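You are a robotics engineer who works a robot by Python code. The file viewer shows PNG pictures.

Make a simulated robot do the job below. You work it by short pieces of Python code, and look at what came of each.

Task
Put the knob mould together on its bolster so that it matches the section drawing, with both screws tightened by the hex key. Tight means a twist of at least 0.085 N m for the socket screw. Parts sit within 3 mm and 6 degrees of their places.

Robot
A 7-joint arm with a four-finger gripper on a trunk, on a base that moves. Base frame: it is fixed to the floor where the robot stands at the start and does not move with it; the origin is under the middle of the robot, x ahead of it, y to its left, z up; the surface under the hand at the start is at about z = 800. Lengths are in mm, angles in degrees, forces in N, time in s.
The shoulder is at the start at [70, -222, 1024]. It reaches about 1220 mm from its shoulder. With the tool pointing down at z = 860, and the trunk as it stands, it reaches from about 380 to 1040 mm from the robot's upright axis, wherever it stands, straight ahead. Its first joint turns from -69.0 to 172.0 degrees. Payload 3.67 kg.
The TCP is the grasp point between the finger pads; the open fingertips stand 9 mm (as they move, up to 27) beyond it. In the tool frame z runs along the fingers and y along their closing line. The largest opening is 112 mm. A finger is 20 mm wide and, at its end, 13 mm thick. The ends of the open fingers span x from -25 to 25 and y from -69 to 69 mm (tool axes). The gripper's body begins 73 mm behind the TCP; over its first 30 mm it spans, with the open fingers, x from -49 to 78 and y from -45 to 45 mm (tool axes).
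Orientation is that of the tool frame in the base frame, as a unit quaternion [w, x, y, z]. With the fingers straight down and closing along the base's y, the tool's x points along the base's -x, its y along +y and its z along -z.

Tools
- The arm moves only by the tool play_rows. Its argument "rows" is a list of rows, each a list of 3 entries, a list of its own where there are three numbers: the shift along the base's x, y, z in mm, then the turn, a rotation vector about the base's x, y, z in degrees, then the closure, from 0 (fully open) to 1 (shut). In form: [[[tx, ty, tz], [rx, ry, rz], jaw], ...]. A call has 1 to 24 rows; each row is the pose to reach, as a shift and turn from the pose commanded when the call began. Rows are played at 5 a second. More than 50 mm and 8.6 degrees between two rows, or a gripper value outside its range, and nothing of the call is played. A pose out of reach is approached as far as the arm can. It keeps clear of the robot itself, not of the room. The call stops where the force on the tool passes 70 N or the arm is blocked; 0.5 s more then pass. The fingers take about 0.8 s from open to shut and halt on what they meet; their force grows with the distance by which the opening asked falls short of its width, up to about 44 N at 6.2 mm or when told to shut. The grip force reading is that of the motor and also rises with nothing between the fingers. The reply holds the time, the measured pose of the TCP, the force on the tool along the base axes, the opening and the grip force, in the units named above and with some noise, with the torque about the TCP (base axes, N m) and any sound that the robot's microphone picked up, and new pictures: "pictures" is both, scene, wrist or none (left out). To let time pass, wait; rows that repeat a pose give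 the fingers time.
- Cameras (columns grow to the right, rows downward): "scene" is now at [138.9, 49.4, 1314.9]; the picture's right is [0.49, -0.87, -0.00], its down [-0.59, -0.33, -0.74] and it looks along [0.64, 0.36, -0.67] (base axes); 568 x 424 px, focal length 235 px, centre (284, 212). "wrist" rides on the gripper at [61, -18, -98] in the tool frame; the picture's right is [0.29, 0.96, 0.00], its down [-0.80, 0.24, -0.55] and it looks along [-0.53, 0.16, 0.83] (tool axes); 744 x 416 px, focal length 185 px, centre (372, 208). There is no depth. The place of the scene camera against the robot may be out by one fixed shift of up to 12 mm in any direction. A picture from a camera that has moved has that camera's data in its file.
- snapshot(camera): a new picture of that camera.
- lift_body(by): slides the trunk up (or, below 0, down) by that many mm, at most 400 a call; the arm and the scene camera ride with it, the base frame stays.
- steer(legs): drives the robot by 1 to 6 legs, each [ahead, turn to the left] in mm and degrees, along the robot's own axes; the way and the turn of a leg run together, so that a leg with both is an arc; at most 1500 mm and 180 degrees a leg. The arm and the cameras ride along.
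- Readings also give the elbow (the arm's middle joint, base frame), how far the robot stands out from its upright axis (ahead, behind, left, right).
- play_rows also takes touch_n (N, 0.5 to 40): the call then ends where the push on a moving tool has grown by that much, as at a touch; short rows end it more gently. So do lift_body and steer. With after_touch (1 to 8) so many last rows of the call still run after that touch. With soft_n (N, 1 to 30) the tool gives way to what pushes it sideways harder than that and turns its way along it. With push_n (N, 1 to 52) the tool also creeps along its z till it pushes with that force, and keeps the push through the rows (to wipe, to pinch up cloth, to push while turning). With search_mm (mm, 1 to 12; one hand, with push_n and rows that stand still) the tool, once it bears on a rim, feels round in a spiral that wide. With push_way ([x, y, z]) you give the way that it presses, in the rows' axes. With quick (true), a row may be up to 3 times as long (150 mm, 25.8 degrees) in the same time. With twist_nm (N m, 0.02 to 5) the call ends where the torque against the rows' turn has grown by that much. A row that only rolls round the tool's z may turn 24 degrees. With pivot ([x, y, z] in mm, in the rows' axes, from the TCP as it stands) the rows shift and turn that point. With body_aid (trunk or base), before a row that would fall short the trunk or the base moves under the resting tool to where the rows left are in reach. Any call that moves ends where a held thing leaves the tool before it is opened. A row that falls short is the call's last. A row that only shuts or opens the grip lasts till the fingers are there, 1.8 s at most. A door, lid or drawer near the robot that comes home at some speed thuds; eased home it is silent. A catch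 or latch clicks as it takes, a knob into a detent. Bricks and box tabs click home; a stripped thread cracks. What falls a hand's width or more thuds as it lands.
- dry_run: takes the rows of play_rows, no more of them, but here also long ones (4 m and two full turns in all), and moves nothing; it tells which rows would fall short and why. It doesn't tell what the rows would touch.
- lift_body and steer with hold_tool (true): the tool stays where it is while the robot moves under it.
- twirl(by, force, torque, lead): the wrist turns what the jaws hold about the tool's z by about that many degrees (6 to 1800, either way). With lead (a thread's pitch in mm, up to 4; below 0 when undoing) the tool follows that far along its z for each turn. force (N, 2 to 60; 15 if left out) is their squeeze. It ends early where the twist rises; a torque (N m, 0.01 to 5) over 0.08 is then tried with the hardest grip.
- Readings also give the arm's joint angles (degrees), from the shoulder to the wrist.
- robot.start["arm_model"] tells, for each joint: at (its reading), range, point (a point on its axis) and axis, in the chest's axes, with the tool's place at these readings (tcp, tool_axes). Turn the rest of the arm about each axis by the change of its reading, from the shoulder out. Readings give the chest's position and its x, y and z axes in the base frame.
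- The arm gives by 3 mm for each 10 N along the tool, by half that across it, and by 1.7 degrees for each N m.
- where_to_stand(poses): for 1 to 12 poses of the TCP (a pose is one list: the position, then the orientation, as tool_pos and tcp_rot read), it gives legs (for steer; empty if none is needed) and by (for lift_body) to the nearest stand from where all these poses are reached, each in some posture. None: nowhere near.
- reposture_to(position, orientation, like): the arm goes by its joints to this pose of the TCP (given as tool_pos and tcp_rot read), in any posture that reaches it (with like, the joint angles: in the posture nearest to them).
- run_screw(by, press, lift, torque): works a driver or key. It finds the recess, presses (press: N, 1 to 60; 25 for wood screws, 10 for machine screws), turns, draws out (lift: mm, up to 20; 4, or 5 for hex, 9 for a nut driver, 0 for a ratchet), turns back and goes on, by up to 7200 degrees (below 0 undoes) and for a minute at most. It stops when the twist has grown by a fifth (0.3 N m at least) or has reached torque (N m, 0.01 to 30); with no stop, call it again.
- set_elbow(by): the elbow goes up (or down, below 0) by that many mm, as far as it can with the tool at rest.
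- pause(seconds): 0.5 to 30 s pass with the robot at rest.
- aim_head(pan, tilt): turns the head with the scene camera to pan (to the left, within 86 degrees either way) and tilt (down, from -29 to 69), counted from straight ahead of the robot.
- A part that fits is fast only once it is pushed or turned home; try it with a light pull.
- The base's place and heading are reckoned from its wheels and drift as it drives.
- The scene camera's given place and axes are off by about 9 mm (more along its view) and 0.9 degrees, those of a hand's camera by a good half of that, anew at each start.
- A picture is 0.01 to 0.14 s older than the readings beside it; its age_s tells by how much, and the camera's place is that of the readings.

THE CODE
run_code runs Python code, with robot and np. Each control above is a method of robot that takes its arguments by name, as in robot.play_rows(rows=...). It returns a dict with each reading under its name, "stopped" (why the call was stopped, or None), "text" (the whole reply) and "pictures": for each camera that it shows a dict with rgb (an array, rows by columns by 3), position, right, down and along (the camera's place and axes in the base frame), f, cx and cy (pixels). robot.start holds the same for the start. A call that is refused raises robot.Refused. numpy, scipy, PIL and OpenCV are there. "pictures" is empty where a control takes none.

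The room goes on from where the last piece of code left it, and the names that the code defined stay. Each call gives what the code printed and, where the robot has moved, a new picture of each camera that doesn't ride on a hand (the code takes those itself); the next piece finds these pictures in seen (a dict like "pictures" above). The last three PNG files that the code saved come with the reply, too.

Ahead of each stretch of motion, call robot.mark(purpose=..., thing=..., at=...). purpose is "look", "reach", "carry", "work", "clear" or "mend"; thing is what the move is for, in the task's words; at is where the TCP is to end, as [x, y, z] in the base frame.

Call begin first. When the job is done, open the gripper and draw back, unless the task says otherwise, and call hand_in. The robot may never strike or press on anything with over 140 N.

Request:
begin()

```text
The code runs in /workdir/runs/start0.
time: 0.0
tool_pos: [715.8, 160.9, 1061.4]
tcp_rot: [0.001, 0.0, 1.0, 0.0]
wrist_force: [0.0, 0.1, -0.3]
torque: [0.01, -0.04, 0.0]
grip_width: 112.0
grasp_force: 0.1
joint angles: [151.3, -12.8, 29.9, 83.8, -4.5, -65.4, 33.9]
elbow: [338.1, -87.8, 1449.0]
trunk travel left (down, up): [-472.0, 368.0]
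robot x, y, heading: [-1.8, 1.0, 0.2]
stands out: [781.0, 280.0, 300.0, 302.0]
chest position: [0.7, -0.4, 1023.7]
chest axes: [[1.0, 0.0, -0.0002], [0.0, 1.0, 0.0001], [0.0002, -0.0001, 1.0]]
head pan, tilt: [29.2, 42.4]
at 0 s; pictures: scene
```

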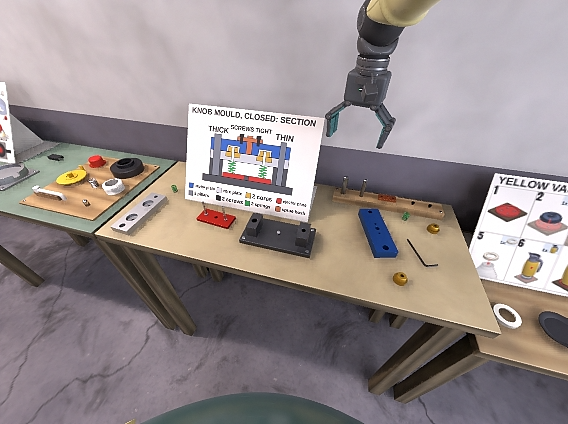

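```python
import cv2, json
from PIL import Image
print(robot.start.keys())
print(robot.start['arm_model'])
s=robot.snapshot(camera='scene'); w=robot.snapshot(camera='wrist')
print(s['text']); print(w['text'])
S0=s['pictures']['scene']; W0=w['pictures']['wrist']
for p in (S0,W0): print({k:v for k,v in p.items() if k!='rgb'})
def crop(p,box,sc,name):
    im=Image.fromarray(p['rgb'] if isinstance(p,dict) else p).crop(box); im=im.resize((int(im.width*sc),int(im.height*sc)),Image.LANCZOS); im.save(name)
crop(S0,(170,90,340,270),6,'a.png')
crop(S0,(320,160,480,300),6,'b.png')
crop(W0,(0,0,744,416),2,'c.png')
```

```text
dict_keys(['stopped', 'text', 'time', 'tool_pos', 'tcp_rot', 'wrist_force', 'torque', 'grip_width', 'grasp_force', 'joint angles', 'elbow', 'trunk travel left (down, up)', 'robot x, y, heading', 'stands out', 'chest position', 'chest axes', 'head pan, tilt', 'pictures', 'arm_model'])
{'at': [151.29, -12.75, 29.94, 83.76, -4.53, -65.37, 33.94], 'range': [[-66.0, 170.0], [-23.0, 147.0], [-147.0, 147.0], [2.0, 144.0], [-164.0, 164.0], [-115.0, 115.0], [-172.0, 172.0]], 'point': [[69.8, -136.1, 0.1], [69.8, -221.4, 0.1], [142.9, -187.0, 133.6], [339.2, -88.8, 426.2], [469.2, -4.7, 395.4], [715.3, 161.1, 259.4], [715.3, 161.1, 204.4]], 'axis': [[0.0, -1.0, 0.0001], [0.8772, 0.0, -0.4802], [0.4683, 0.2208, 0.8555], [-0.5296, 0.8452, 0.0718], [0.7539, 0.5079, -0.4167], [0.5587, -0.8294, -0.0001], [0.0001, 0.0001, -1.0]], 'slides': [False, False, False, False, False, False, False], 'tcp': [715.3, 161.1, 37.9], 'tool_axes': [[-1.0, -0.0004, -0.0001], [-0.0004, 1.0, 0.0001], [0.0001, 0.0001, -1.0]]}
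taken
taken
{'position': array([ 138.9,   49.4, 1314.9]), 'right': array([ 4.872e-01, -8.733e-01, -1.000e-04]), 'down': array([-0.5894, -0.3287, -0.738 ]), 'along': array([ 0.6444,  0.3597, -0.6748]), 'f': 234.6, 'cx': 284.0, 'cy': 212.0, 'age_s': 0.048}
{'position': array([ 655.2,  142.6, 1158.5]), 'right': array([-0.2896,  0.9572, -0.0012]), 'down': array([0.7971, 0.2418, 0.5532]), 'along': array([ 0.5297,  0.1593, -0.8331]), 'f': 185.2, 'cx': 372.0, 'cy': 208.0, 'age_s': 0.032}
at 0 s; pictures: a.png, b.png, c.png
```

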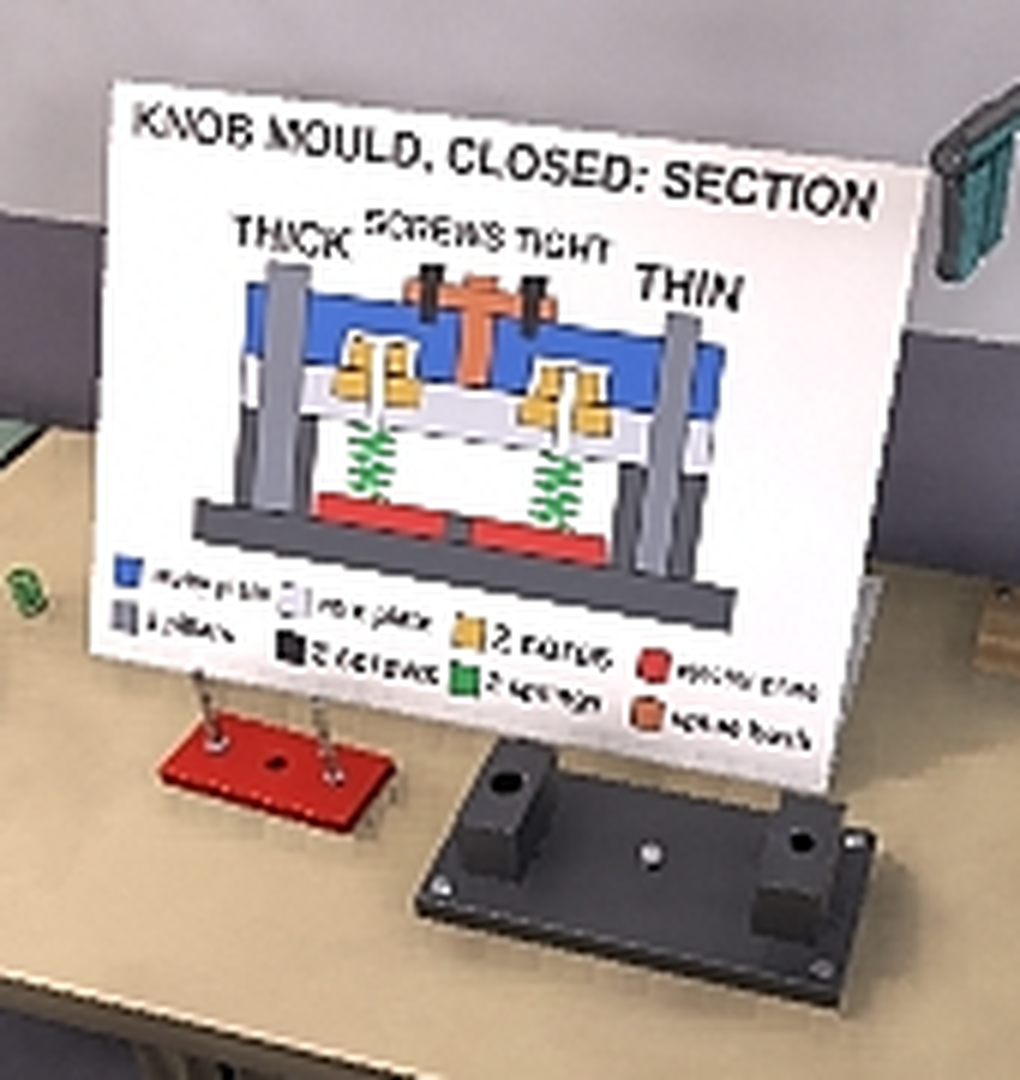

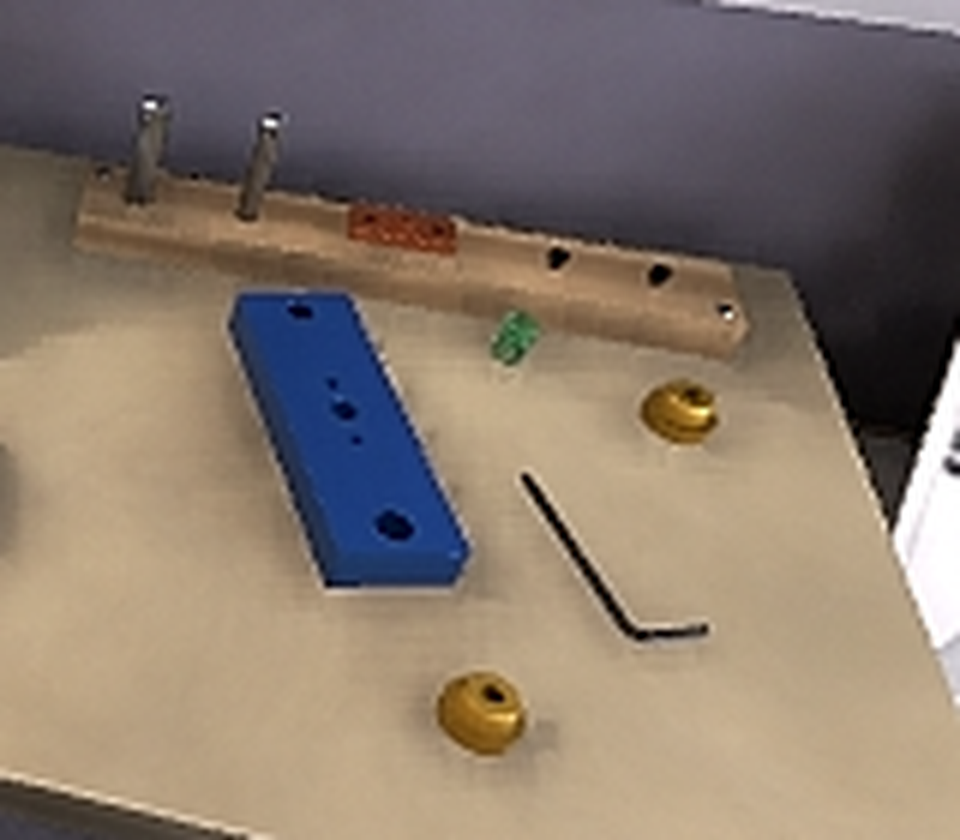

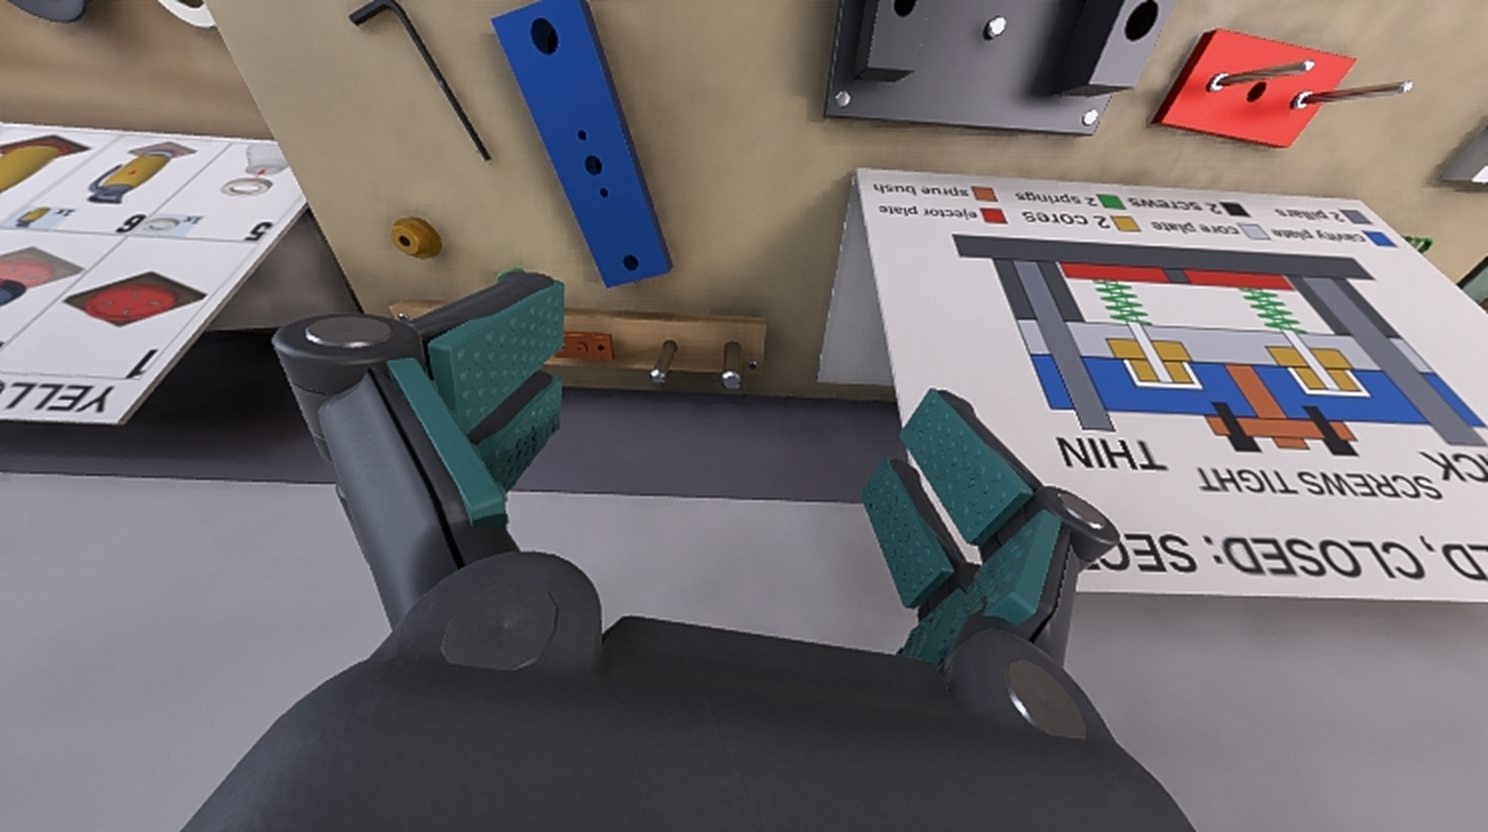

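```python
from scipy.spatial.transform import Rotation as Rot
def snap(cam,n=4):
    ps=[robot.snapshot(camera=cam)['pictures'][cam] for _ in range(n)]
    p=dict(ps[-1]); p['rgb']=np.mean([q['rgb'].astype(float) for q in ps],0).round().astype(np.uint8)
    for k in ('position','right','down','along'): p[k]=np.mean([q[k] for q in ps],0)
    return p
def ray(p,u,v):
    d=p['along']+p['right']*(u-p['cx'])/p['f']+p['down']*(v-p['cy'])/p['f']; return d/np.linalg.norm(d)
def hit(p,u,v,z):
    d=ray(p,u,v); return p['position']+d*(z-p['position'][2])/d[2]
def proj(p,X):
    D=np.asarray(X,float)-p['position']; a=D@p['along']
    return np.stack([p['cx']+p['f']*(D@p['right'])/a, p['cy']+p['f']*(D@p['down'])/a],-1)
def ortho(p,z,xr,yr,res,name=None,grid=50):
    # up = +x, left = +y
    xs=np.arange(xr[1],xr[0],-res); ys=np.arange(yr[1],yr[0],-res)
    X,Y=np.meshgrid(xs,ys,indexing='ij')
    uv=proj(p,np.stack([X,Y,np.full_like(X,z,dtype=float)],-1)).astype(np.float32)
    im=cv2.remap(p['rgb'],uv[...,0]-0.5,uv[...,1]-0.5,cv2.INTER_CUBIC)
    im=np.ascontiguousarray(im)
    if grid:
        ov=im.copy()
        for x in range(int(np.ceil(xr[0]/grid)*grid),int(xr[1]),grid):
            r=int(round((xr[1]-x)/res)); cv2.line(ov,(0,r),(im.shape[1],r),(0,255,255),1); cv2.putText(im,str(x),(2,r-2),0,0.45,(255,255,0),1);cv2.putText(ov,str(x),(2,r-2),0,0.45,(255,255,0),1)
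        for y in range(int(np.ceil(yr[0]/grid)*grid),int(yr[1]),grid):
            c=int(round((yr[1]-y)/res)); cv2.line(ov,(c,0),(c,im.shape[0]),(0,255,255),1); cv2.putText(im,str(y),(c+2,12),0,0.45,(255,255,0),1);cv2.putText(ov,str(y),(c+2,12),0,0.45,(255,255,0),1)
        im=cv2.addWeighted(im,0.7,ov,0.3,0)
    if name: Image.fromarray(im).save(name)
    return im
S0=snap('scene',8); W0=snap('wrist',8)
ortho(S0,800,(300,950),(-250,950),0.8,'a.png')
ortho(W0,800,(300,950),(-250,950),0.8,'b.png')
im=Image.fromarray(W0['rgb']).crop((420,70,744,310)).rotate(180); im.resize((im.width*4,im.height*4),Image.LANCZOS).save('c.png')
```

```text
at 0 s; pictures: a.png, b.png, c.png
```

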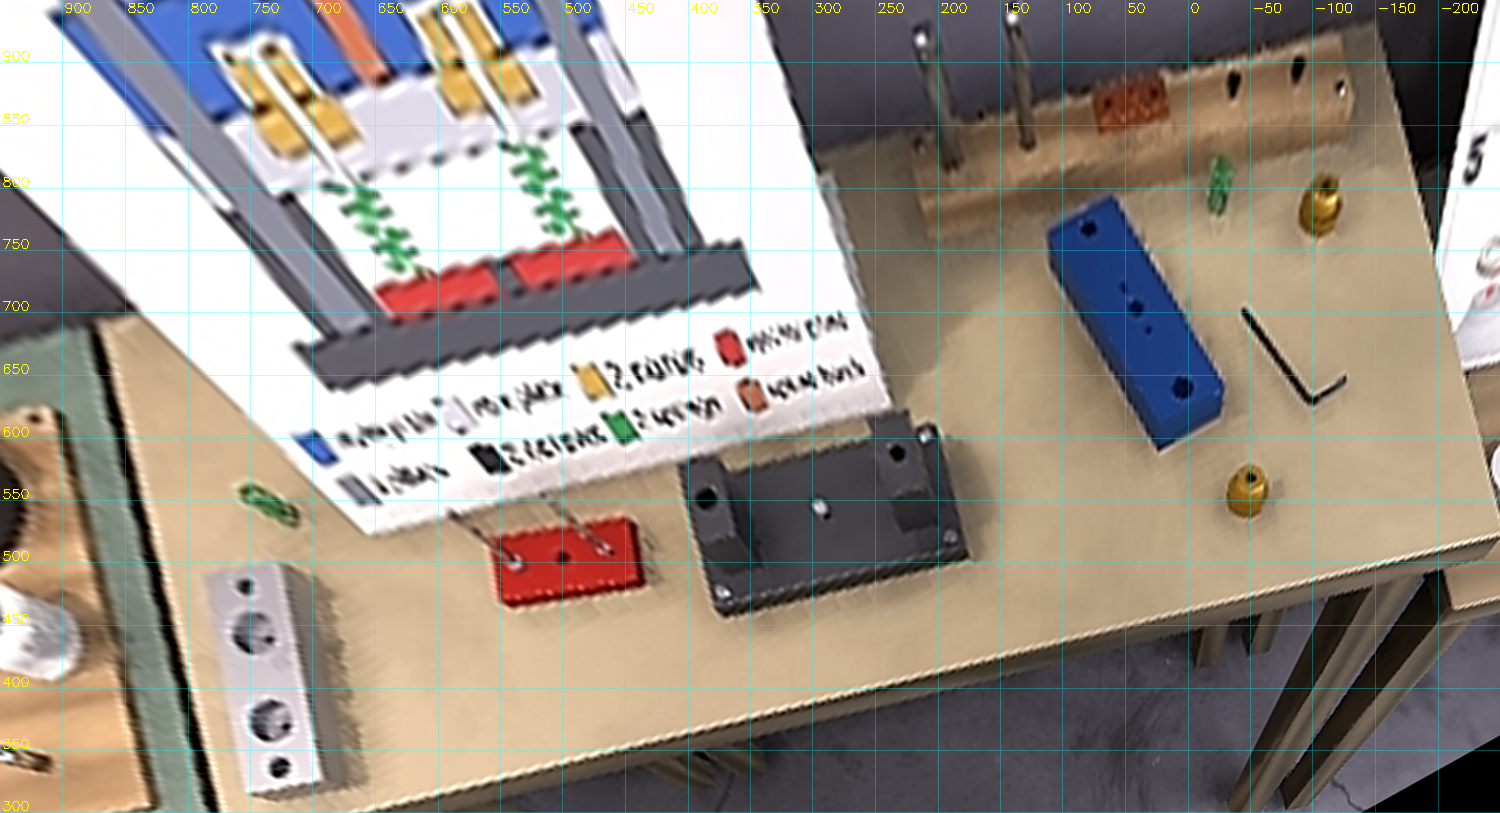

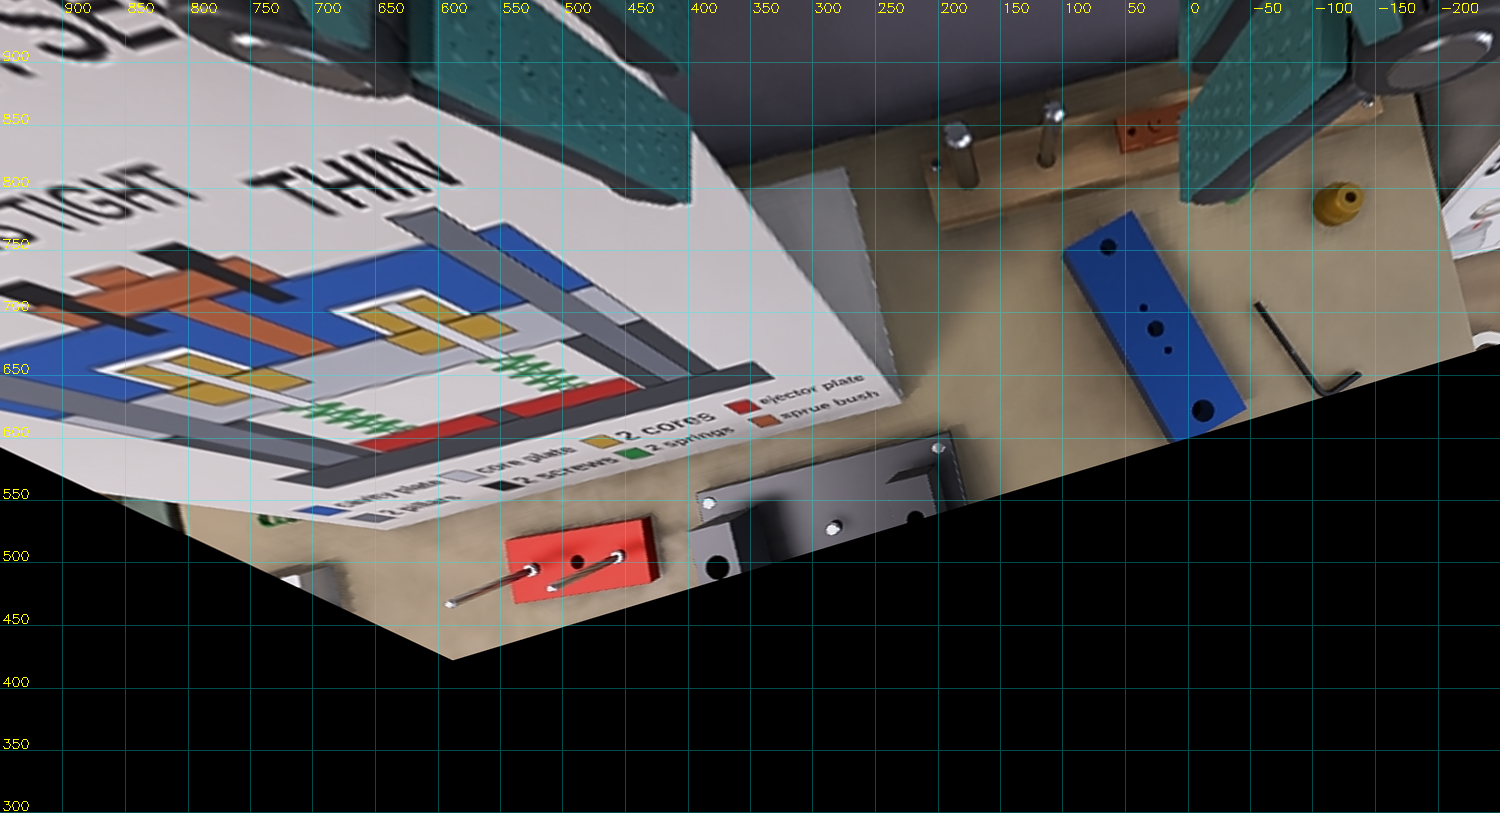

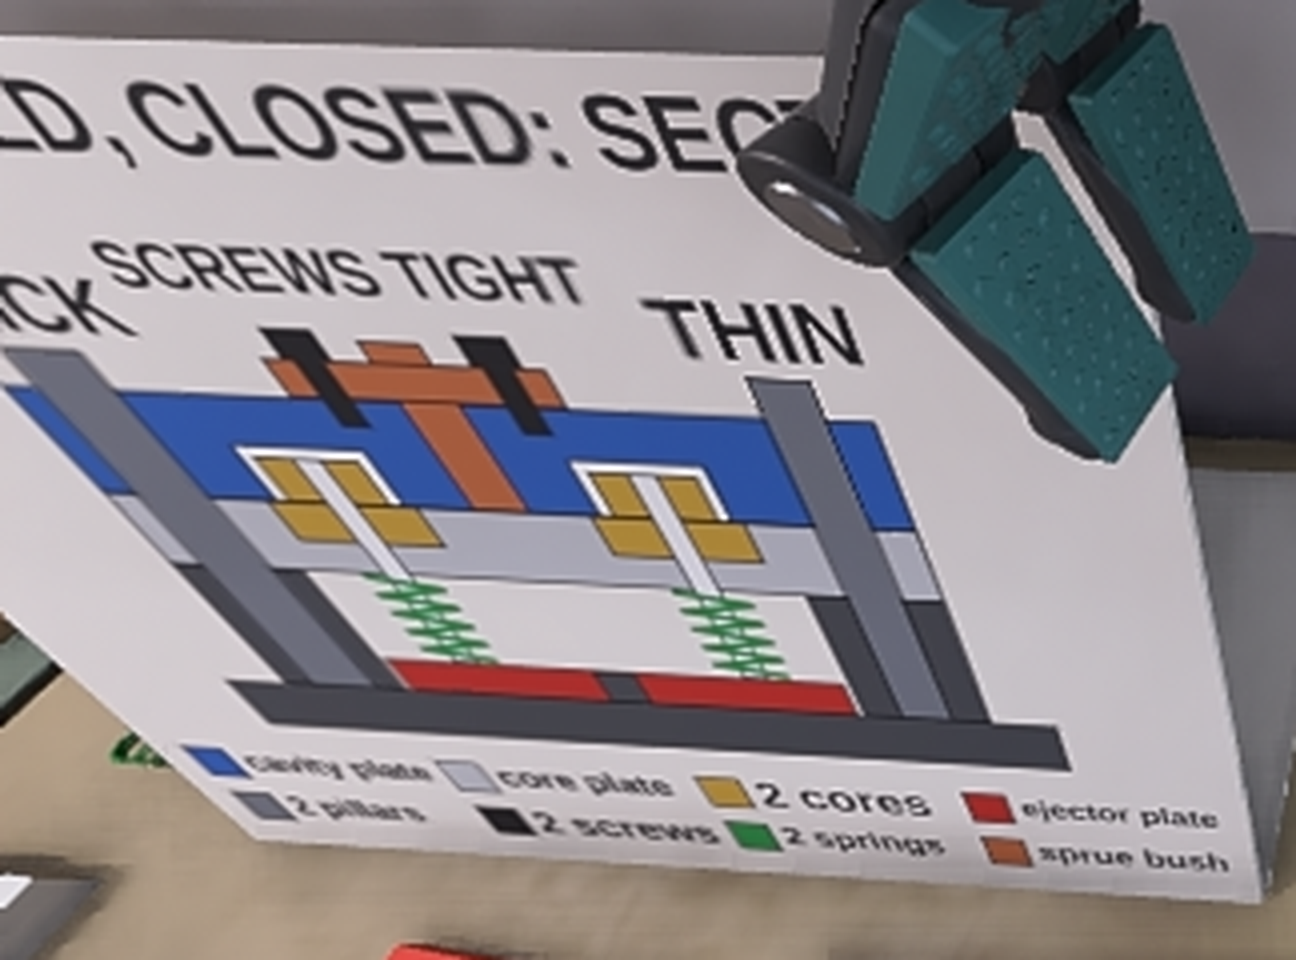

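```python
def Rq(q): return Rot.from_quat([q[1],q[2],q[3],q[0]]).as_matrix()
st=robot.start
R0=Rq(st['tcp_rot']); P0=np.array(st['tool_pos'])
def tocam_tool(p,P,R):
    q=dict(p); q['position']=R.T@(p['position']-P)
    for k in ('right','down','along'): q[k]=R.T@p[k]
    return q
Wt=tocam_tool(W0,P0,R0); print({k:v for k,v in Wt.items() if k!='rgb'})
def gcrop(p,box,sc,name=None,step=10,pts=None):
    a=p['rgb'] if isinstance(p,dict) else p
    im=Image.fromarray(a).crop(box); im=np.array(im.resize((int(im.width*sc),int(im.height*sc)),Image.BICUBIC))
    for u in range(int(np.ceil(box[0]/step)*step),box[2],step):
        c=int((u-box[0])*sc); cv2.line(im,(c,0),(c,8),(255,255,0),1); cv2.putText(im,str(u),(c-12,20),0,0.4,(255,255,0),1)
        for v in range(int(np.ceil(box[1]/step)*step),box[3],step):
            r=int((v-box[1])*sc); cv2.circle(im,(c,r),1,(0,255,255),-1)
    for v in range(int(np.ceil(box[1]/step)*step),box[3],step):
        r=int((v-box[1])*sc); cv2.line(im,(0,r),(8,r),(255,255,0),1); cv2.putText(im,str(v),(10,r+4),0,0.4,(255,255,0),1)
    if pts is not None:
        for L in pts:
            L=np.atleast_2d(L); Q=((L-np.array(box[:2]))*sc*16).astype(np.int32)
            if len(Q)==1: cv2.circle(im,tuple(int(x) for x in Q[0]),40,(255,0,255),1,cv2.LINE_AA,4)
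            else: cv2.polylines(im,[Q],False,(255,0,255),1,cv2.LINE_AA,4)
    if name: Image.fromarray(im).save(name)
    return im
gcrop(W0,(190,120,310,280),7,'a.png')
gcrop(W0,(420,180,560,340),7,'b.png')
def tri(obs):
    A=np.zeros((3,3)); b=np.zeros(3)
    for p,u,v in obs:
        d=ray(p,u,v); M=np.eye(3)-np.outer(d,d); A+=M; b+=M@p['position']
    X=np.linalg.solve(A,b); return X,[np.round(proj(p,X)-(u,v),1) for p,u,v in obs]
# thin pillar top in drawing, board bottom right corner
print(tri([(S0,170+683/6,90+314/6),(W0,1098/2,429/2)]))
print(tri([(S0,170+828/6,90+790/6),(W0,858/2,169/2)]))
print(tri([(S0,170+90/6,90+653/6),(W0,1355/2,201/2)]))
```

```text
{'position': array([ 60.40567899, -18.3       , -97.22100568]), 'right': array([2.89601821e-01, 9.57200000e-01, 6.20798179e-04]), 'down': array([-0.7982048,  0.2418   , -0.5516047]), 'along': array([-0.52803274,  0.1593    ,  0.83415773]), 'f': 185.2, 'cx': 372.0, 'cy': 208.0, 'age_s': 0.032}
(array([713.92541206, 369.20415628, 992.08628118]), [array([0.5, 1. ]), array([3. , 2.1])])
(array([627.62896147, 233.32619924, 800.0259828 ]), [array([1. , 0.5]), array([2.1, 0.4])])
(array([524.35391395, 657.09080279, 792.64672265]), [array([0.8, 1.3]), array([4.2, 1.2])])
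at 0 s; pictures: a.png, b.png
```

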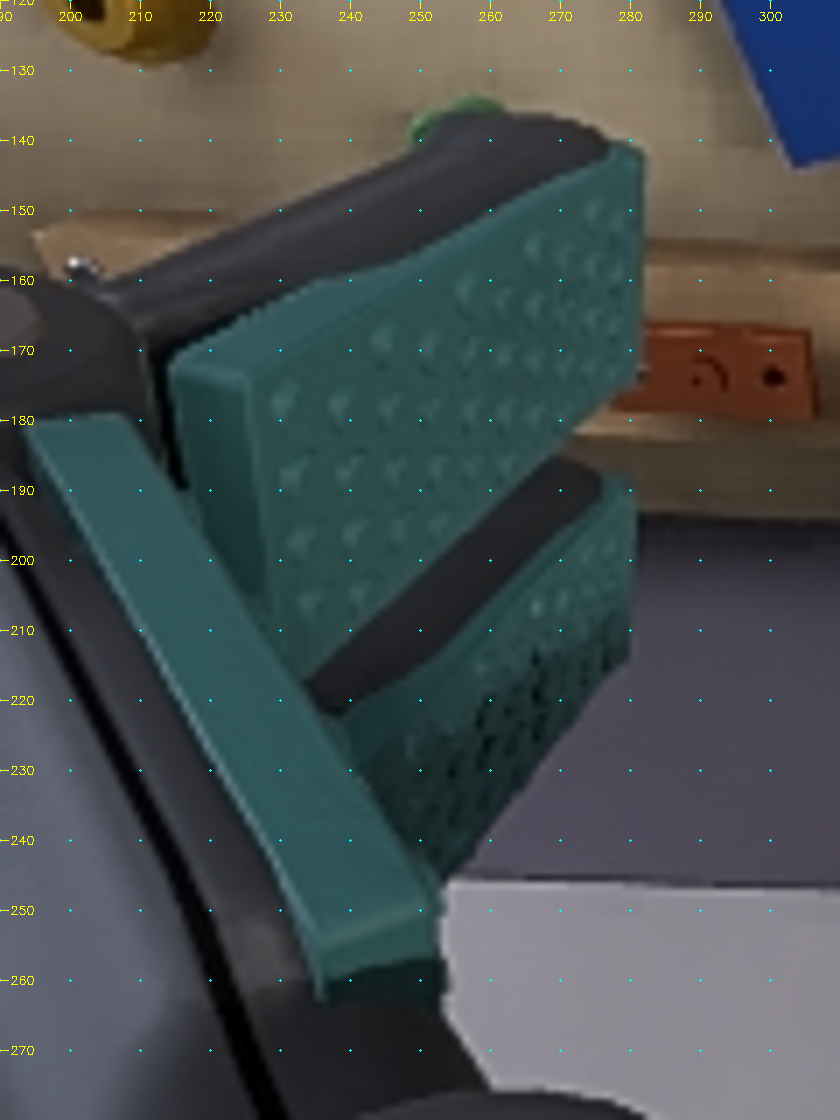

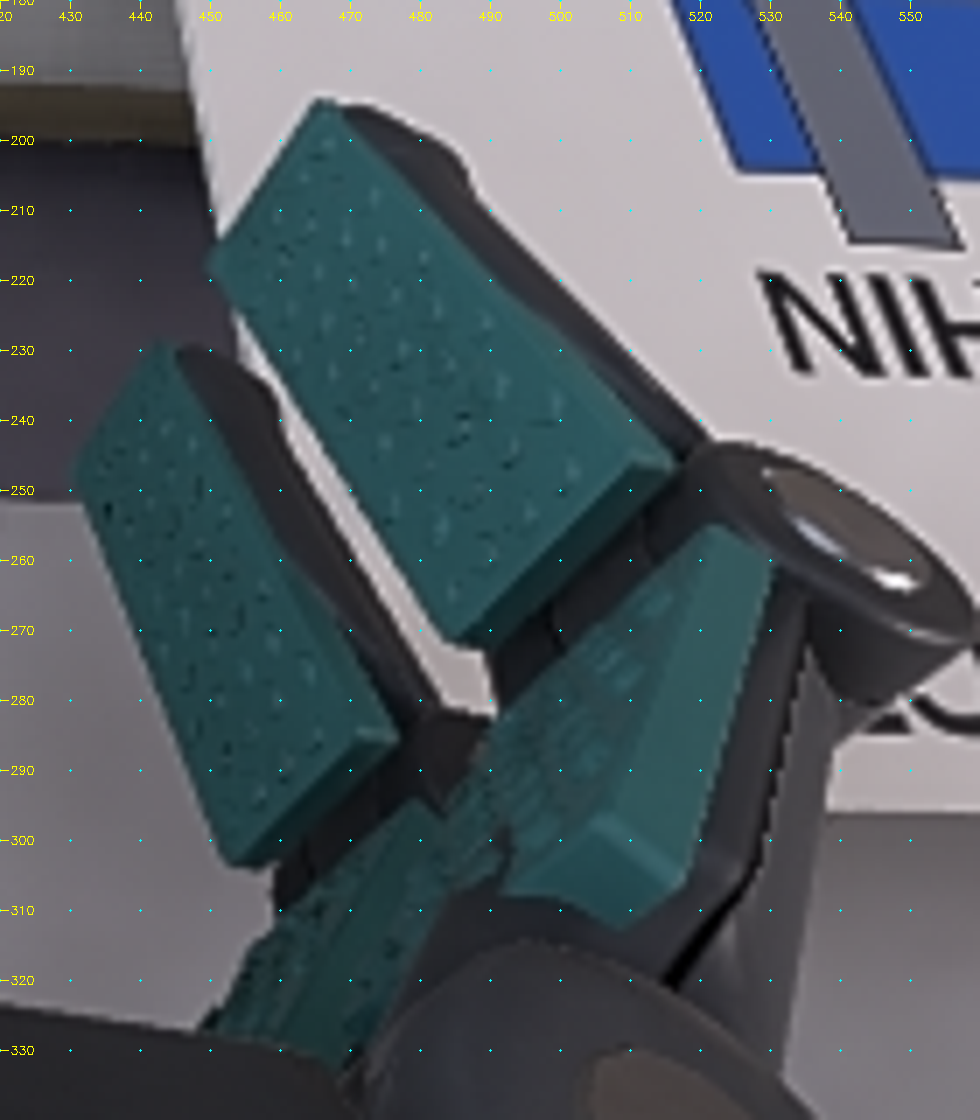

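```python
def hitplane(p,u,v,n,d0):
    d=ray(p,u,v); n=np.array(n,float); return p['position']+d*(d0-n@p['position'])/(n@d)
Lc=[(282,142),(282,173.5),(281,189.5),(280,213.5),(225.5,173.5)]
Rc=[(465,194),(449,217.5),(441.7,229),(430,247),(511,245),(483,271),(471.5,284),(451.5,303)]
for u,v in Lc: print('L',hitplane(Wt,u,v,[0,1,0],-56).round(1))
for u,v in Rc: print('R',hitplane(Wt,u,v,[0,1,0],56).round(1))
# rectify drawing
A=np.array([627.6,233.3,800]);B=np.array([525,655,800]);C=np.array([713.9,369.2,992])
e1=(A-B)/np.linalg.norm(A-B); e2=C-B-e1*((C-B)@e1); e2/=np.linalg.norm(e2); print(e1,e2)
res=0.33
a,b=np.meshgrid(np.arange(-10,450,res),np.arange(340,-10,-res))
for p,n in ((W0,'a.png'),(S0,'b.png')):
    uv=proj(p,B+a[...,None]*e1+b[...,None]*e2).astype(np.float32)
    Image.fromarray(cv2.remap(p['rgb'],uv[...,0]-.5,uv[...,1]-.5,cv2.INTER_CUBIC)).save(n)
```

```text
L [ 23.4 -56.    1.9]
L [  4.5 -56.    3.4]
L [ -6.  -56.    2.8]
L [-24.5 -56.    2.5]
L [ 24.7 -56.  -42.3]
R [21.9 56.   7.5]
R [ 1.9 56.   7.9]
R [-8.8 56.   7.6]
R [-27.8  56.    7.4]
R [ 22.7  56.  -39.1]
R [  3.4  56.  -38.3]
R [ -6.9  56.  -38.8]
R [-26.6  56.  -38.2]
[ 0.23640449 -0.97165473  0.        ] [0.50239811 0.12223393 0.85595269]
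at 0 s; pictures: a.png, b.png
```

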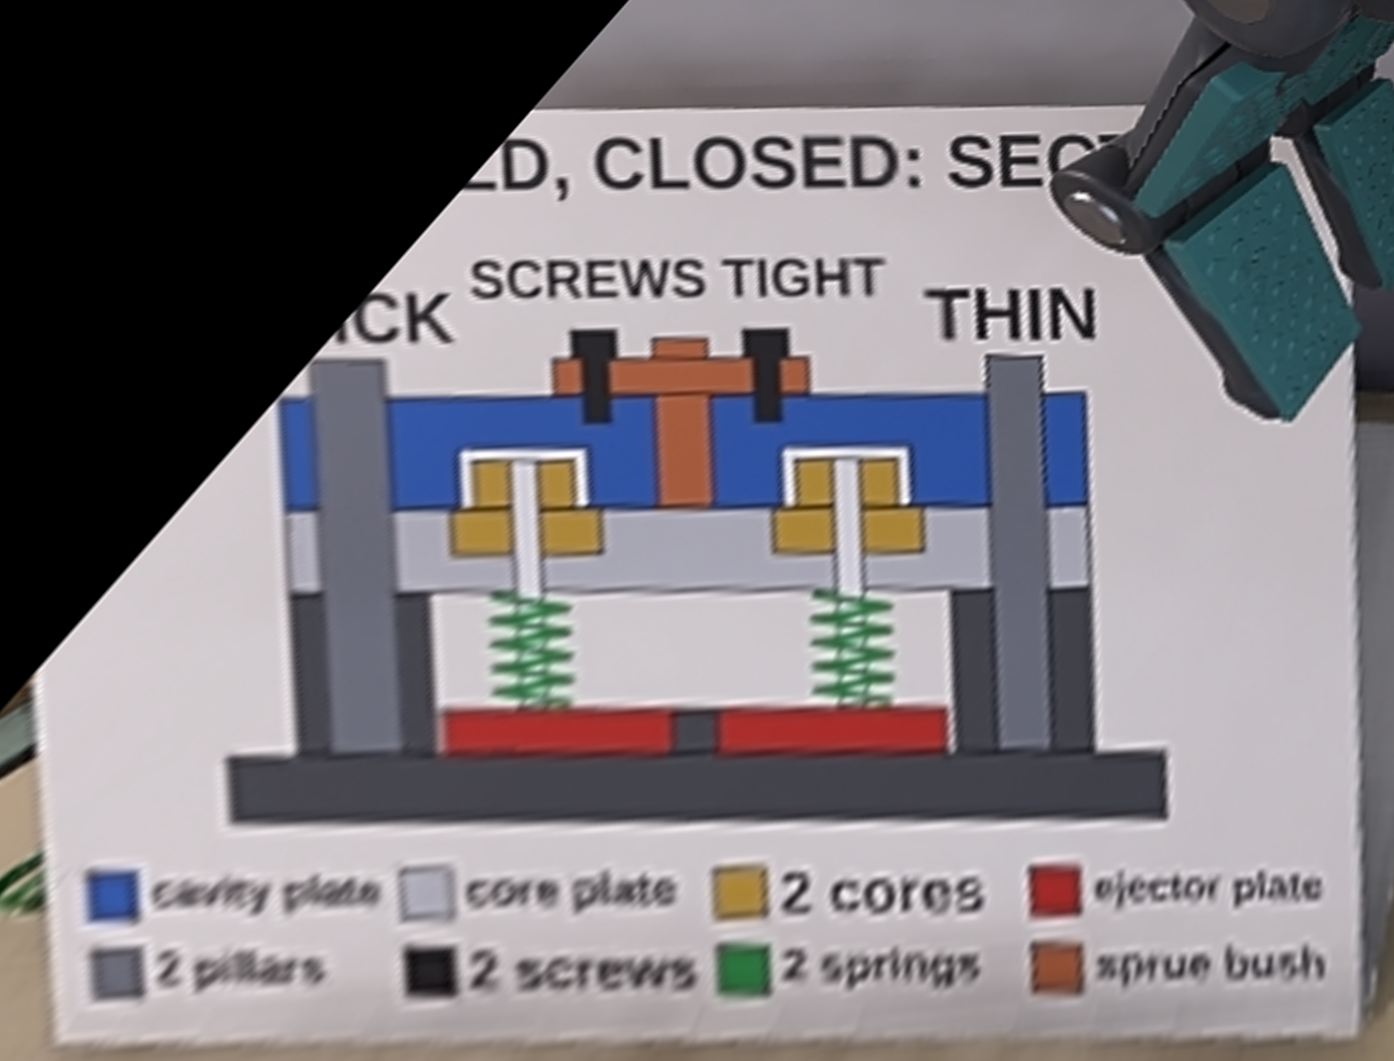

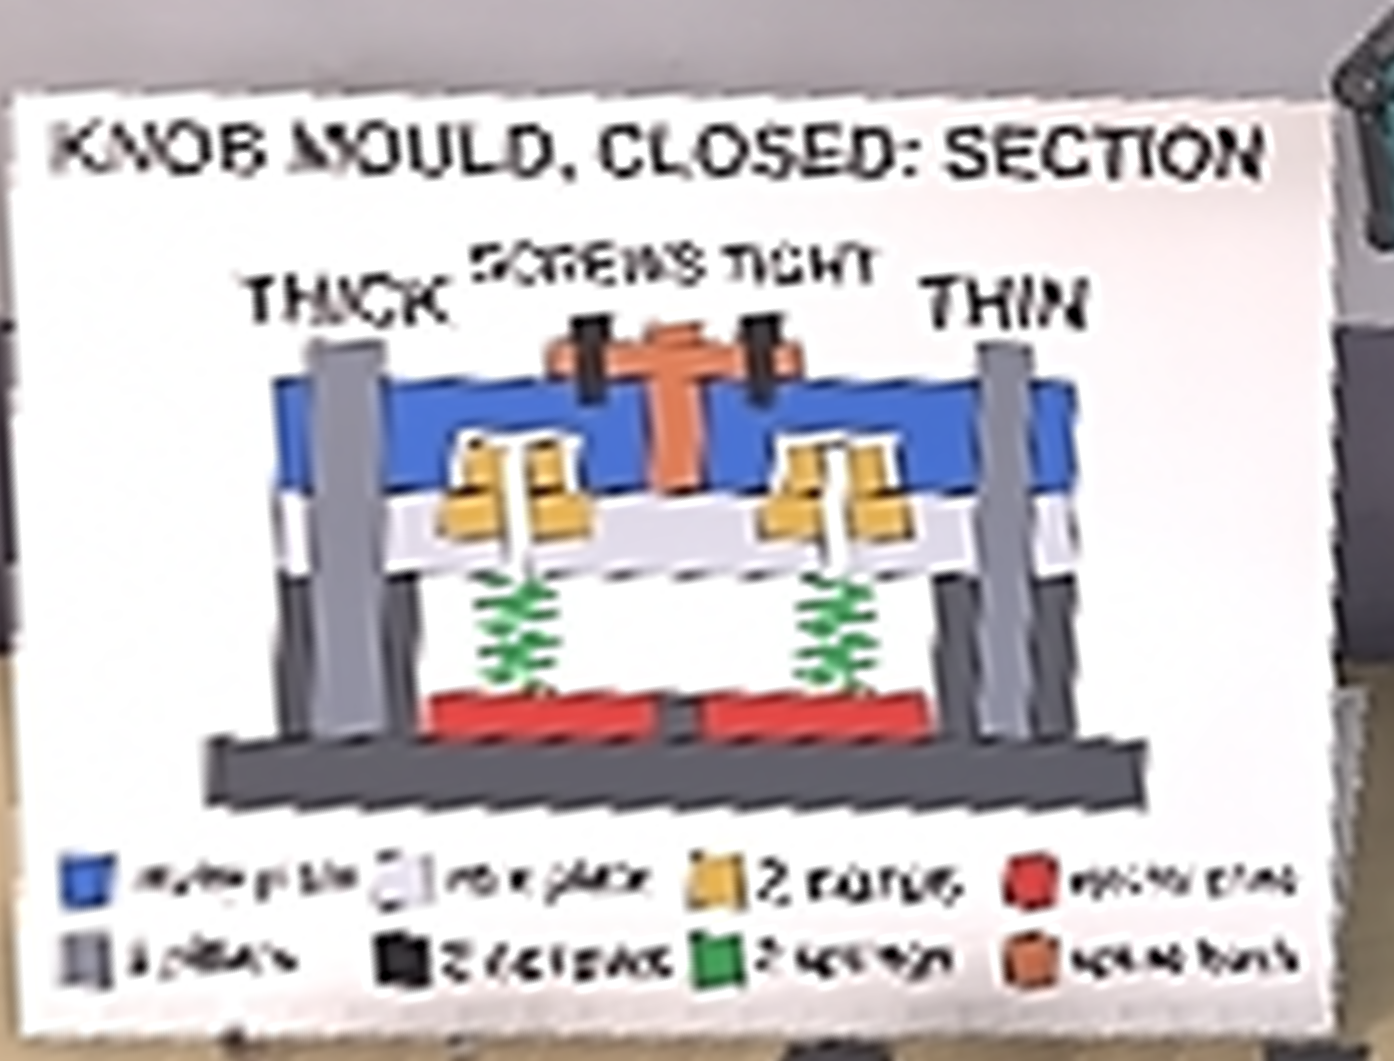

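```python
from scipy.optimize import least_squares
AM=st['arm_model']; q0=np.array(AM['at']); JP=np.array(AM['point']); JA=np.array(AM['axis']); JA/=np.linalg.norm(JA,axis=1)[:,None]; JR=np.array(AM['range'])
def fk(q,all=False):
    R=np.eye(3); t=np.zeros(3); pts=[]
    for i in range(7):
        pts.append(R@JP[i]+t)
        Ri=Rot.from_rotvec(JA[i]*np.radians(q[i]-q0[i])).as_matrix()
        t=t+R@(JP[i]-Ri@JP[i]); R=R@Ri
    P=R@np.array(AM['tcp'])+t; RR=R@np.array(AM['tool_axes']).T
    return (P,RR,pts) if all else (P,RR)
def Rz(a): return Rot.from_euler('z',a,degrees=True).as_matrix()
RD=np.diag([-1.,1,-1])
def Rdown(psi): return Rz(psi)@RD
def quat(R):
    x,y,z,w=Rot.from_matrix(R).as_quat(); return [float(w),float(x),float(y),float(z)]
def ik(P,R,head,chest=(0,0,1024),qi=None):
    Pc=Rz(-head)@(np.array(P,float)-chest); Rc=Rz(-head)@R
    qi=np.clip(q0 if qi is None else qi,JR[:,0]+1,JR[:,1]-1)
    def f(q):
        p,r=fk(q); m=np.minimum(q-JR[:,0],JR[:,1]-q)
        return np.r_[p-Pc,300*Rot.from_matrix(r@Rc.T).as_rotvec(),0.003*(q-qi),0.02*np.maximum(0,20-m)]
    s=least_squares(f,qi,bounds=(JR[:,0],JR[:,1])); return s.x.round(0),round(np.linalg.norm(s.fun[:6]),1)
T={'ej':((500,490,825),100),'bol':((535,283,840),103.6),'bol2':((535,283,950),-76.4),'sp1':((530,715,830),103.6),'cp':((400,720,825),192),'sp2':((785,-35,830),13),'c1':((550,-55,830),13),'cav':((690,35,830),30),'pil':((810,180,900),13),'scr':((875,-95,850),13)}
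for h in (25,35,45):
    print('head',h)
    for k,(P,a) in T.items(): print(' ',k,*ik(P,Rdown(a),h))
print(robot.where_to_stand(poses=[list(map(float,P))+quat(Rdown(a)) for P,a in T.values()])['text'])
```

```text
head 25
  ej [125.  -5.  52.  92. -48. -55.  -4.] 0.0
  bol [141.   5.  36. 116. -41. -41. -18.] 0.0
  bol2 [157.  -4.  28. 114. -11. -45. 136.] 0.0
  sp1 [ 98. -23.  77.  41. -73. -85. -16.] 0.0
  cp [ 92. -23.  90.  55. -88. -90. -89.] 4.2
  sp2 [146.  17.  -3. 109. -22. -37.  17.] 0.0
  c1 [159.   6.  -6. 140. -11. -19.  15.] 0.0
  cav [149.  13.   4. 119. -26. -33.  14.] 0.0
  pil [140.   5.  10.  92. -14. -50.  25.] 0.0
  scr [143.  24.  -3.  96. -24. -46.  11.] 0.0
head 35
  ej [134.  -3.  37.  99. -34. -45. -10.] 0.0
  bol [145.  12.  28. 122. -43. -38. -15.] 0.0
  bol2 [161.  -3.  16. 119.  -3. -42. 130.] 0.0
  sp1 [107. -11.  60.  54. -55. -75. -13.] 0.0
  cp [106. -13.  69.  64. -64. -76. -86.] 0.0
  sp2 [151.  21. -16. 113. -18. -34.  12.] 0.0
  c1 [163.  10. -19. 144. -13. -17.  13.] 3.0
  cav [154.  16.  -9. 124. -20. -29.   8.] 0.0
  pil [145.  12.   1.  98. -15. -47.  26.] 0.0
  scr [150.  29. -17. 101. -22. -43.   9.] 0.0
head 45
  ej [137.   4.  29. 105. -34. -42.  -9.] 0.0
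  bol [150.  19.  18. 127. -45. -36. -13.] 0.0
  bol2 [165.  -5.   2. 125.   6. -40. 120.] 0.0
  sp1 [118.  -5.  40.  65. -37. -64. -16.] 0.0
  cp [115.  -5.  53.  73. -51. -65. -87.] 0.0
  sp2 [154.  19. -33. 117.  -0. -31.  -6.] 0.0
  c1 [170.  20. -32. 144. -30. -22.  26.] 25.4
  cav [156.  13. -26. 128.  -2. -25. -12.] 0.0
  pil [151.  18. -11. 104. -14. -45.  24.] 0.0
  scr [153.  25. -37. 104.  -3. -39. -10.] 0.0
legs: [[0.0, -90.0], [-225.0, 0.0], [0.0, 105.0]]
by: 0.0
at 0 s; pictures: scene
```

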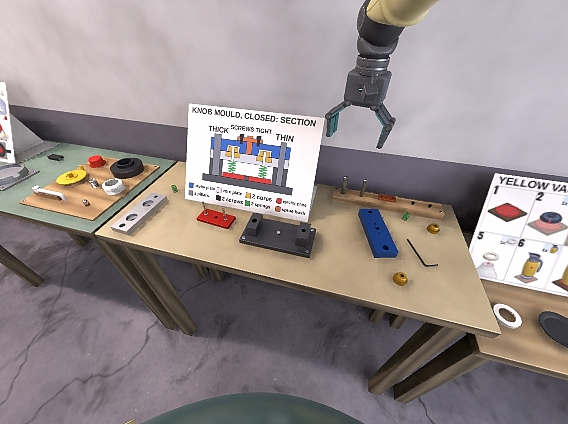

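```python
for h,z in ((30,1024),(30,1174),(35,1174),(35,1250)):
    print('head',h,z)
    for k,(P,a) in T.items(): print(' ',k,*ik(P,Rdown(a),h,(0,0,z)))
ps=np.array([robot.snapshot(camera='wrist')['pictures']['wrist']['position'] for _ in range(6)]); print(ps)
r=robot.snapshot(camera='wrist'); print({k:v for k,v in r.items() if k!='pictures'})
import time
```

```text
head 30 1024
  ej [130.  -4.  44.  96. -41. -50.  -7.] 0.0
  bol [143.   9.  32. 119. -42. -39. -16.] 0.0
  bol2 [159.  -3.  22. 116.  -7. -43. 133.] 0.0
  sp1 [103. -17.  66.  48. -62. -79. -14.] 0.0
  cp [103. -19.  73.  59. -68. -79. -88.] 0.0
  sp2 [149.  21.  -8. 111. -22. -36.  17.] 0.0
  c1 [160.   6. -14. 142.  -3. -17.   5.] 0.0
  cav [151.  16.  -2. 121. -26. -31.  13.] 0.0
  pil [143.   9.   6.  95. -14. -49.  26.] 0.0
  scr [147.  27.  -9.  99. -24. -45.  11.] 0.0
head 30 1174
  ej [116.  -5.  42.  94. -56. -44.   3.] 0.0
  bol [131.  -1.  24. 118. -49. -24. -11.] 0.0
  bol2 [147.  -9.  19. 119.  -8. -27. 134.] 0.0
  sp1 [ 92. -18.  64.  45. -69. -73. -14.] 0.0
  cp [ 91. -20.  70.  57. -78. -74. -88.] 0.0
  sp2 [134.  21.  -7. 110. -23. -23.  18.] 0.0
  c1 [138.   9. -11. 140. -18.   3.  20.] 0.0
  cav [135.  13.  -3. 120. -27. -16.  15.] 0.0
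  pil [131.   8.   5.  96. -15. -36.  26.] 0.0
  scr [133.  29.  -8.  98. -25. -33.  12.] 0.0
head 35 1174
  ej [120.  -4.  35.  97. -49. -38.   0.] 0.0
  bol [132.   2.  20. 120. -50. -21.  -9.] 0.0
  bol2 [148.  -8.  13. 122.  -1. -25. 127.] 0.0
  sp1 [ 96. -12.  58.  52. -63. -69. -12.] 0.0
  cp [ 94. -14.  66.  61. -73. -70. -85.] 0.0
  sp2 [136.  25. -13. 112. -23. -21.  17.] 0.0
  c1 [139.  13. -17. 142. -18.   5.  19.] 0.0
  cav [137.  17.  -8. 122. -27. -14.  14.] 0.0
  pil [133.  12.   1.  99. -15. -35.  26.] 0.0
  scr [137.  33. -13. 100. -26. -31.  11.] 0.0
head 35 1250
  ej [113.  -5.  34.  94. -57. -36.   5.] 0.0
  bol [125.  -3.  16. 118. -52. -14.  -6.] 0.0
  bol2 [140. -10.  12. 121.  -0. -18. 127.] 0.0
  sp1 [ 90. -13.  57.  48. -67. -67. -12.] 0.0
  cp [ 88. -15.  65.  58. -78. -68. -86.] 0.0
  sp2 [127.  25. -11. 109. -23. -16.  17.] 0.0
  c1 [127.  14. -15. 138. -16.  13.  18.] 0.0
  cav [127.  16.  -8. 119. -26.  -7.  14.] 0.0
  pil [126.  12.   1.  97. -15. -29.  26.] 0.0
  scr [128.  34. -11.  97. -26. -26.  11.] 0.0
[[ 655.2  142.6 1158.5]
 [ 655.2  142.6 1158.5]
 [ 655.2  142.6 1158.5]
 [ 655.2  142.6 1158.5]
 [ 655.2  142.6 1158.5]
 [ 655.2  142.6 1158.5]]
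{'stopped': None, 'text': 'taken', 'taken': ''}
at 0 s; pictures: none, as the robot has not moved
```

```python
LOG=[]; cur={}
def upd(r,show=True):
    cur['P']=np.array(r['tool_pos'],float); cur['R']=Rq(r['tcp_rot']); cur['r']=r; cur['w']=r['grip_width']; cur['F']=np.array(r['wrist_force'])
    if show:
        R=cur['R']; psi=np.degrees(np.arctan2(-R[1,0],-R[0,0]))
        print('t',r['time'],'P',r['tool_pos'],'psi %.1f'%psi,'z',R[:,2].round(3),'F',r['wrist_force'],'T',r['torque'],'w',r['grip_width'],'g',r['grasp_force'],'q',r['joint angles'],'stop:',r['stopped'])
        ex={k:v for k,v in r.items() if k not in st and k!='pictures'}
        if ex: print('   ',ex)
    return r
robot.mark(purpose='reach',thing='ejector plate',at=[522,516,1061])
r=upd(robot.steer(legs=[[0,32]])); print(r['text'])
r=upd(robot.aim_head(pan=-3,tilt=42.4)); print(r['text'])
VIEWS={}
def view(name,n=4):
    p=snap('wrist',n); p['P']=cur['P'].copy(); p['R']=cur['R'].copy(); p['w']=cur['w']; VIEWS[name]=p; return p
W1=view('w1'); S1=snap('scene',8)
crop(W1,(0,0,744,416),2,'a.png'); ortho(S1,800,(300,950),(-250,950),0.8,'b.png'); ortho(W1,800,(300,950),(-250,950),0.8,'c.png')
```

```text
t 3.0 P [524.2, 512.3, 1060.5] psi 31.8 z [ 0.  0. -1.] F [0.3, 0.7, 0.5] T [0.02, 0.0, -0.03] w 112.0 g 0.0 q [150.4, -11.3, 31.7, 83.8, -7.2, -65.5, 35.9] stop: None
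time: 3.0
tool_pos: [524.2, 512.3, 1060.5]
tcp_rot: [0.0, -0.274, 0.962, 0.0]
wrist_force: [0.3, 0.7, 0.5]
torque: [0.02, 0.0, -0.03]
grip_width: 112.0
grasp_force: 0.0
joint angles: [150.4, -11.3, 31.7, 83.8, -7.2, -65.5, 35.9]
elbow: [345.1, 95.8, 1446.8]
trunk travel left (down, up): [-472.0, 368.0]
robot x, y, heading: [-4.1, 1.2, 31.6]
stands out: [781.0, 280.0, 300.0, 300.0]
chest position: [1.0, -1.0, 1025.0]
chest axes: [[0.8506, 0.5258, -0.0002], [-0.5258, 0.8506, 0.0], [0.0001, 0.0001, 1.0]]
head pan, tilt: [29.2, 42.4]
t 4.4 P [524.5, 511.9, 1060.5] psi 31.7 z [ 0.  0. -1.] F [0.0, -0.2, -0.1] T [0.02, -0.01, -0.01] w 112.0 g 0.0 q [150.4, -11.3, 31.7, 83.8, -7.2, -65.5, 35.9] stop: None
time: 4.4
tool_pos: [524.5, 511.9, 1060.5]
tcp_rot: [0.0, -0.273, 0.962, 0.0]
wrist_force: [0.0, -0.2, -0.1]
torque: [0.02, -0.01, -0.01]
grip_width: 112.0
grasp_force: 0.0
joint angles: [150.4, -11.3, 31.7, 83.8, -7.2, -65.5, 35.9]
elbow: [345.1, 95.8, 1446.8]
trunk travel left (down, up): [-472.0, 368.0]
robot x, y, heading: [-4.1, 1.2, 31.6]
stands out: [781.0, 280.0, 300.0, 300.0]
chest position: [1.0, -1.1, 1025.0]
chest axes: [[0.8509, 0.5253, -0.0002], [-0.5253, 0.8509, 0.0001], [0.0002, 0.0, 1.0]]
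head pan, tilt: [-3.0, 42.4]
at 4 s; pictures: scene, a.png, b.png, c.png
```

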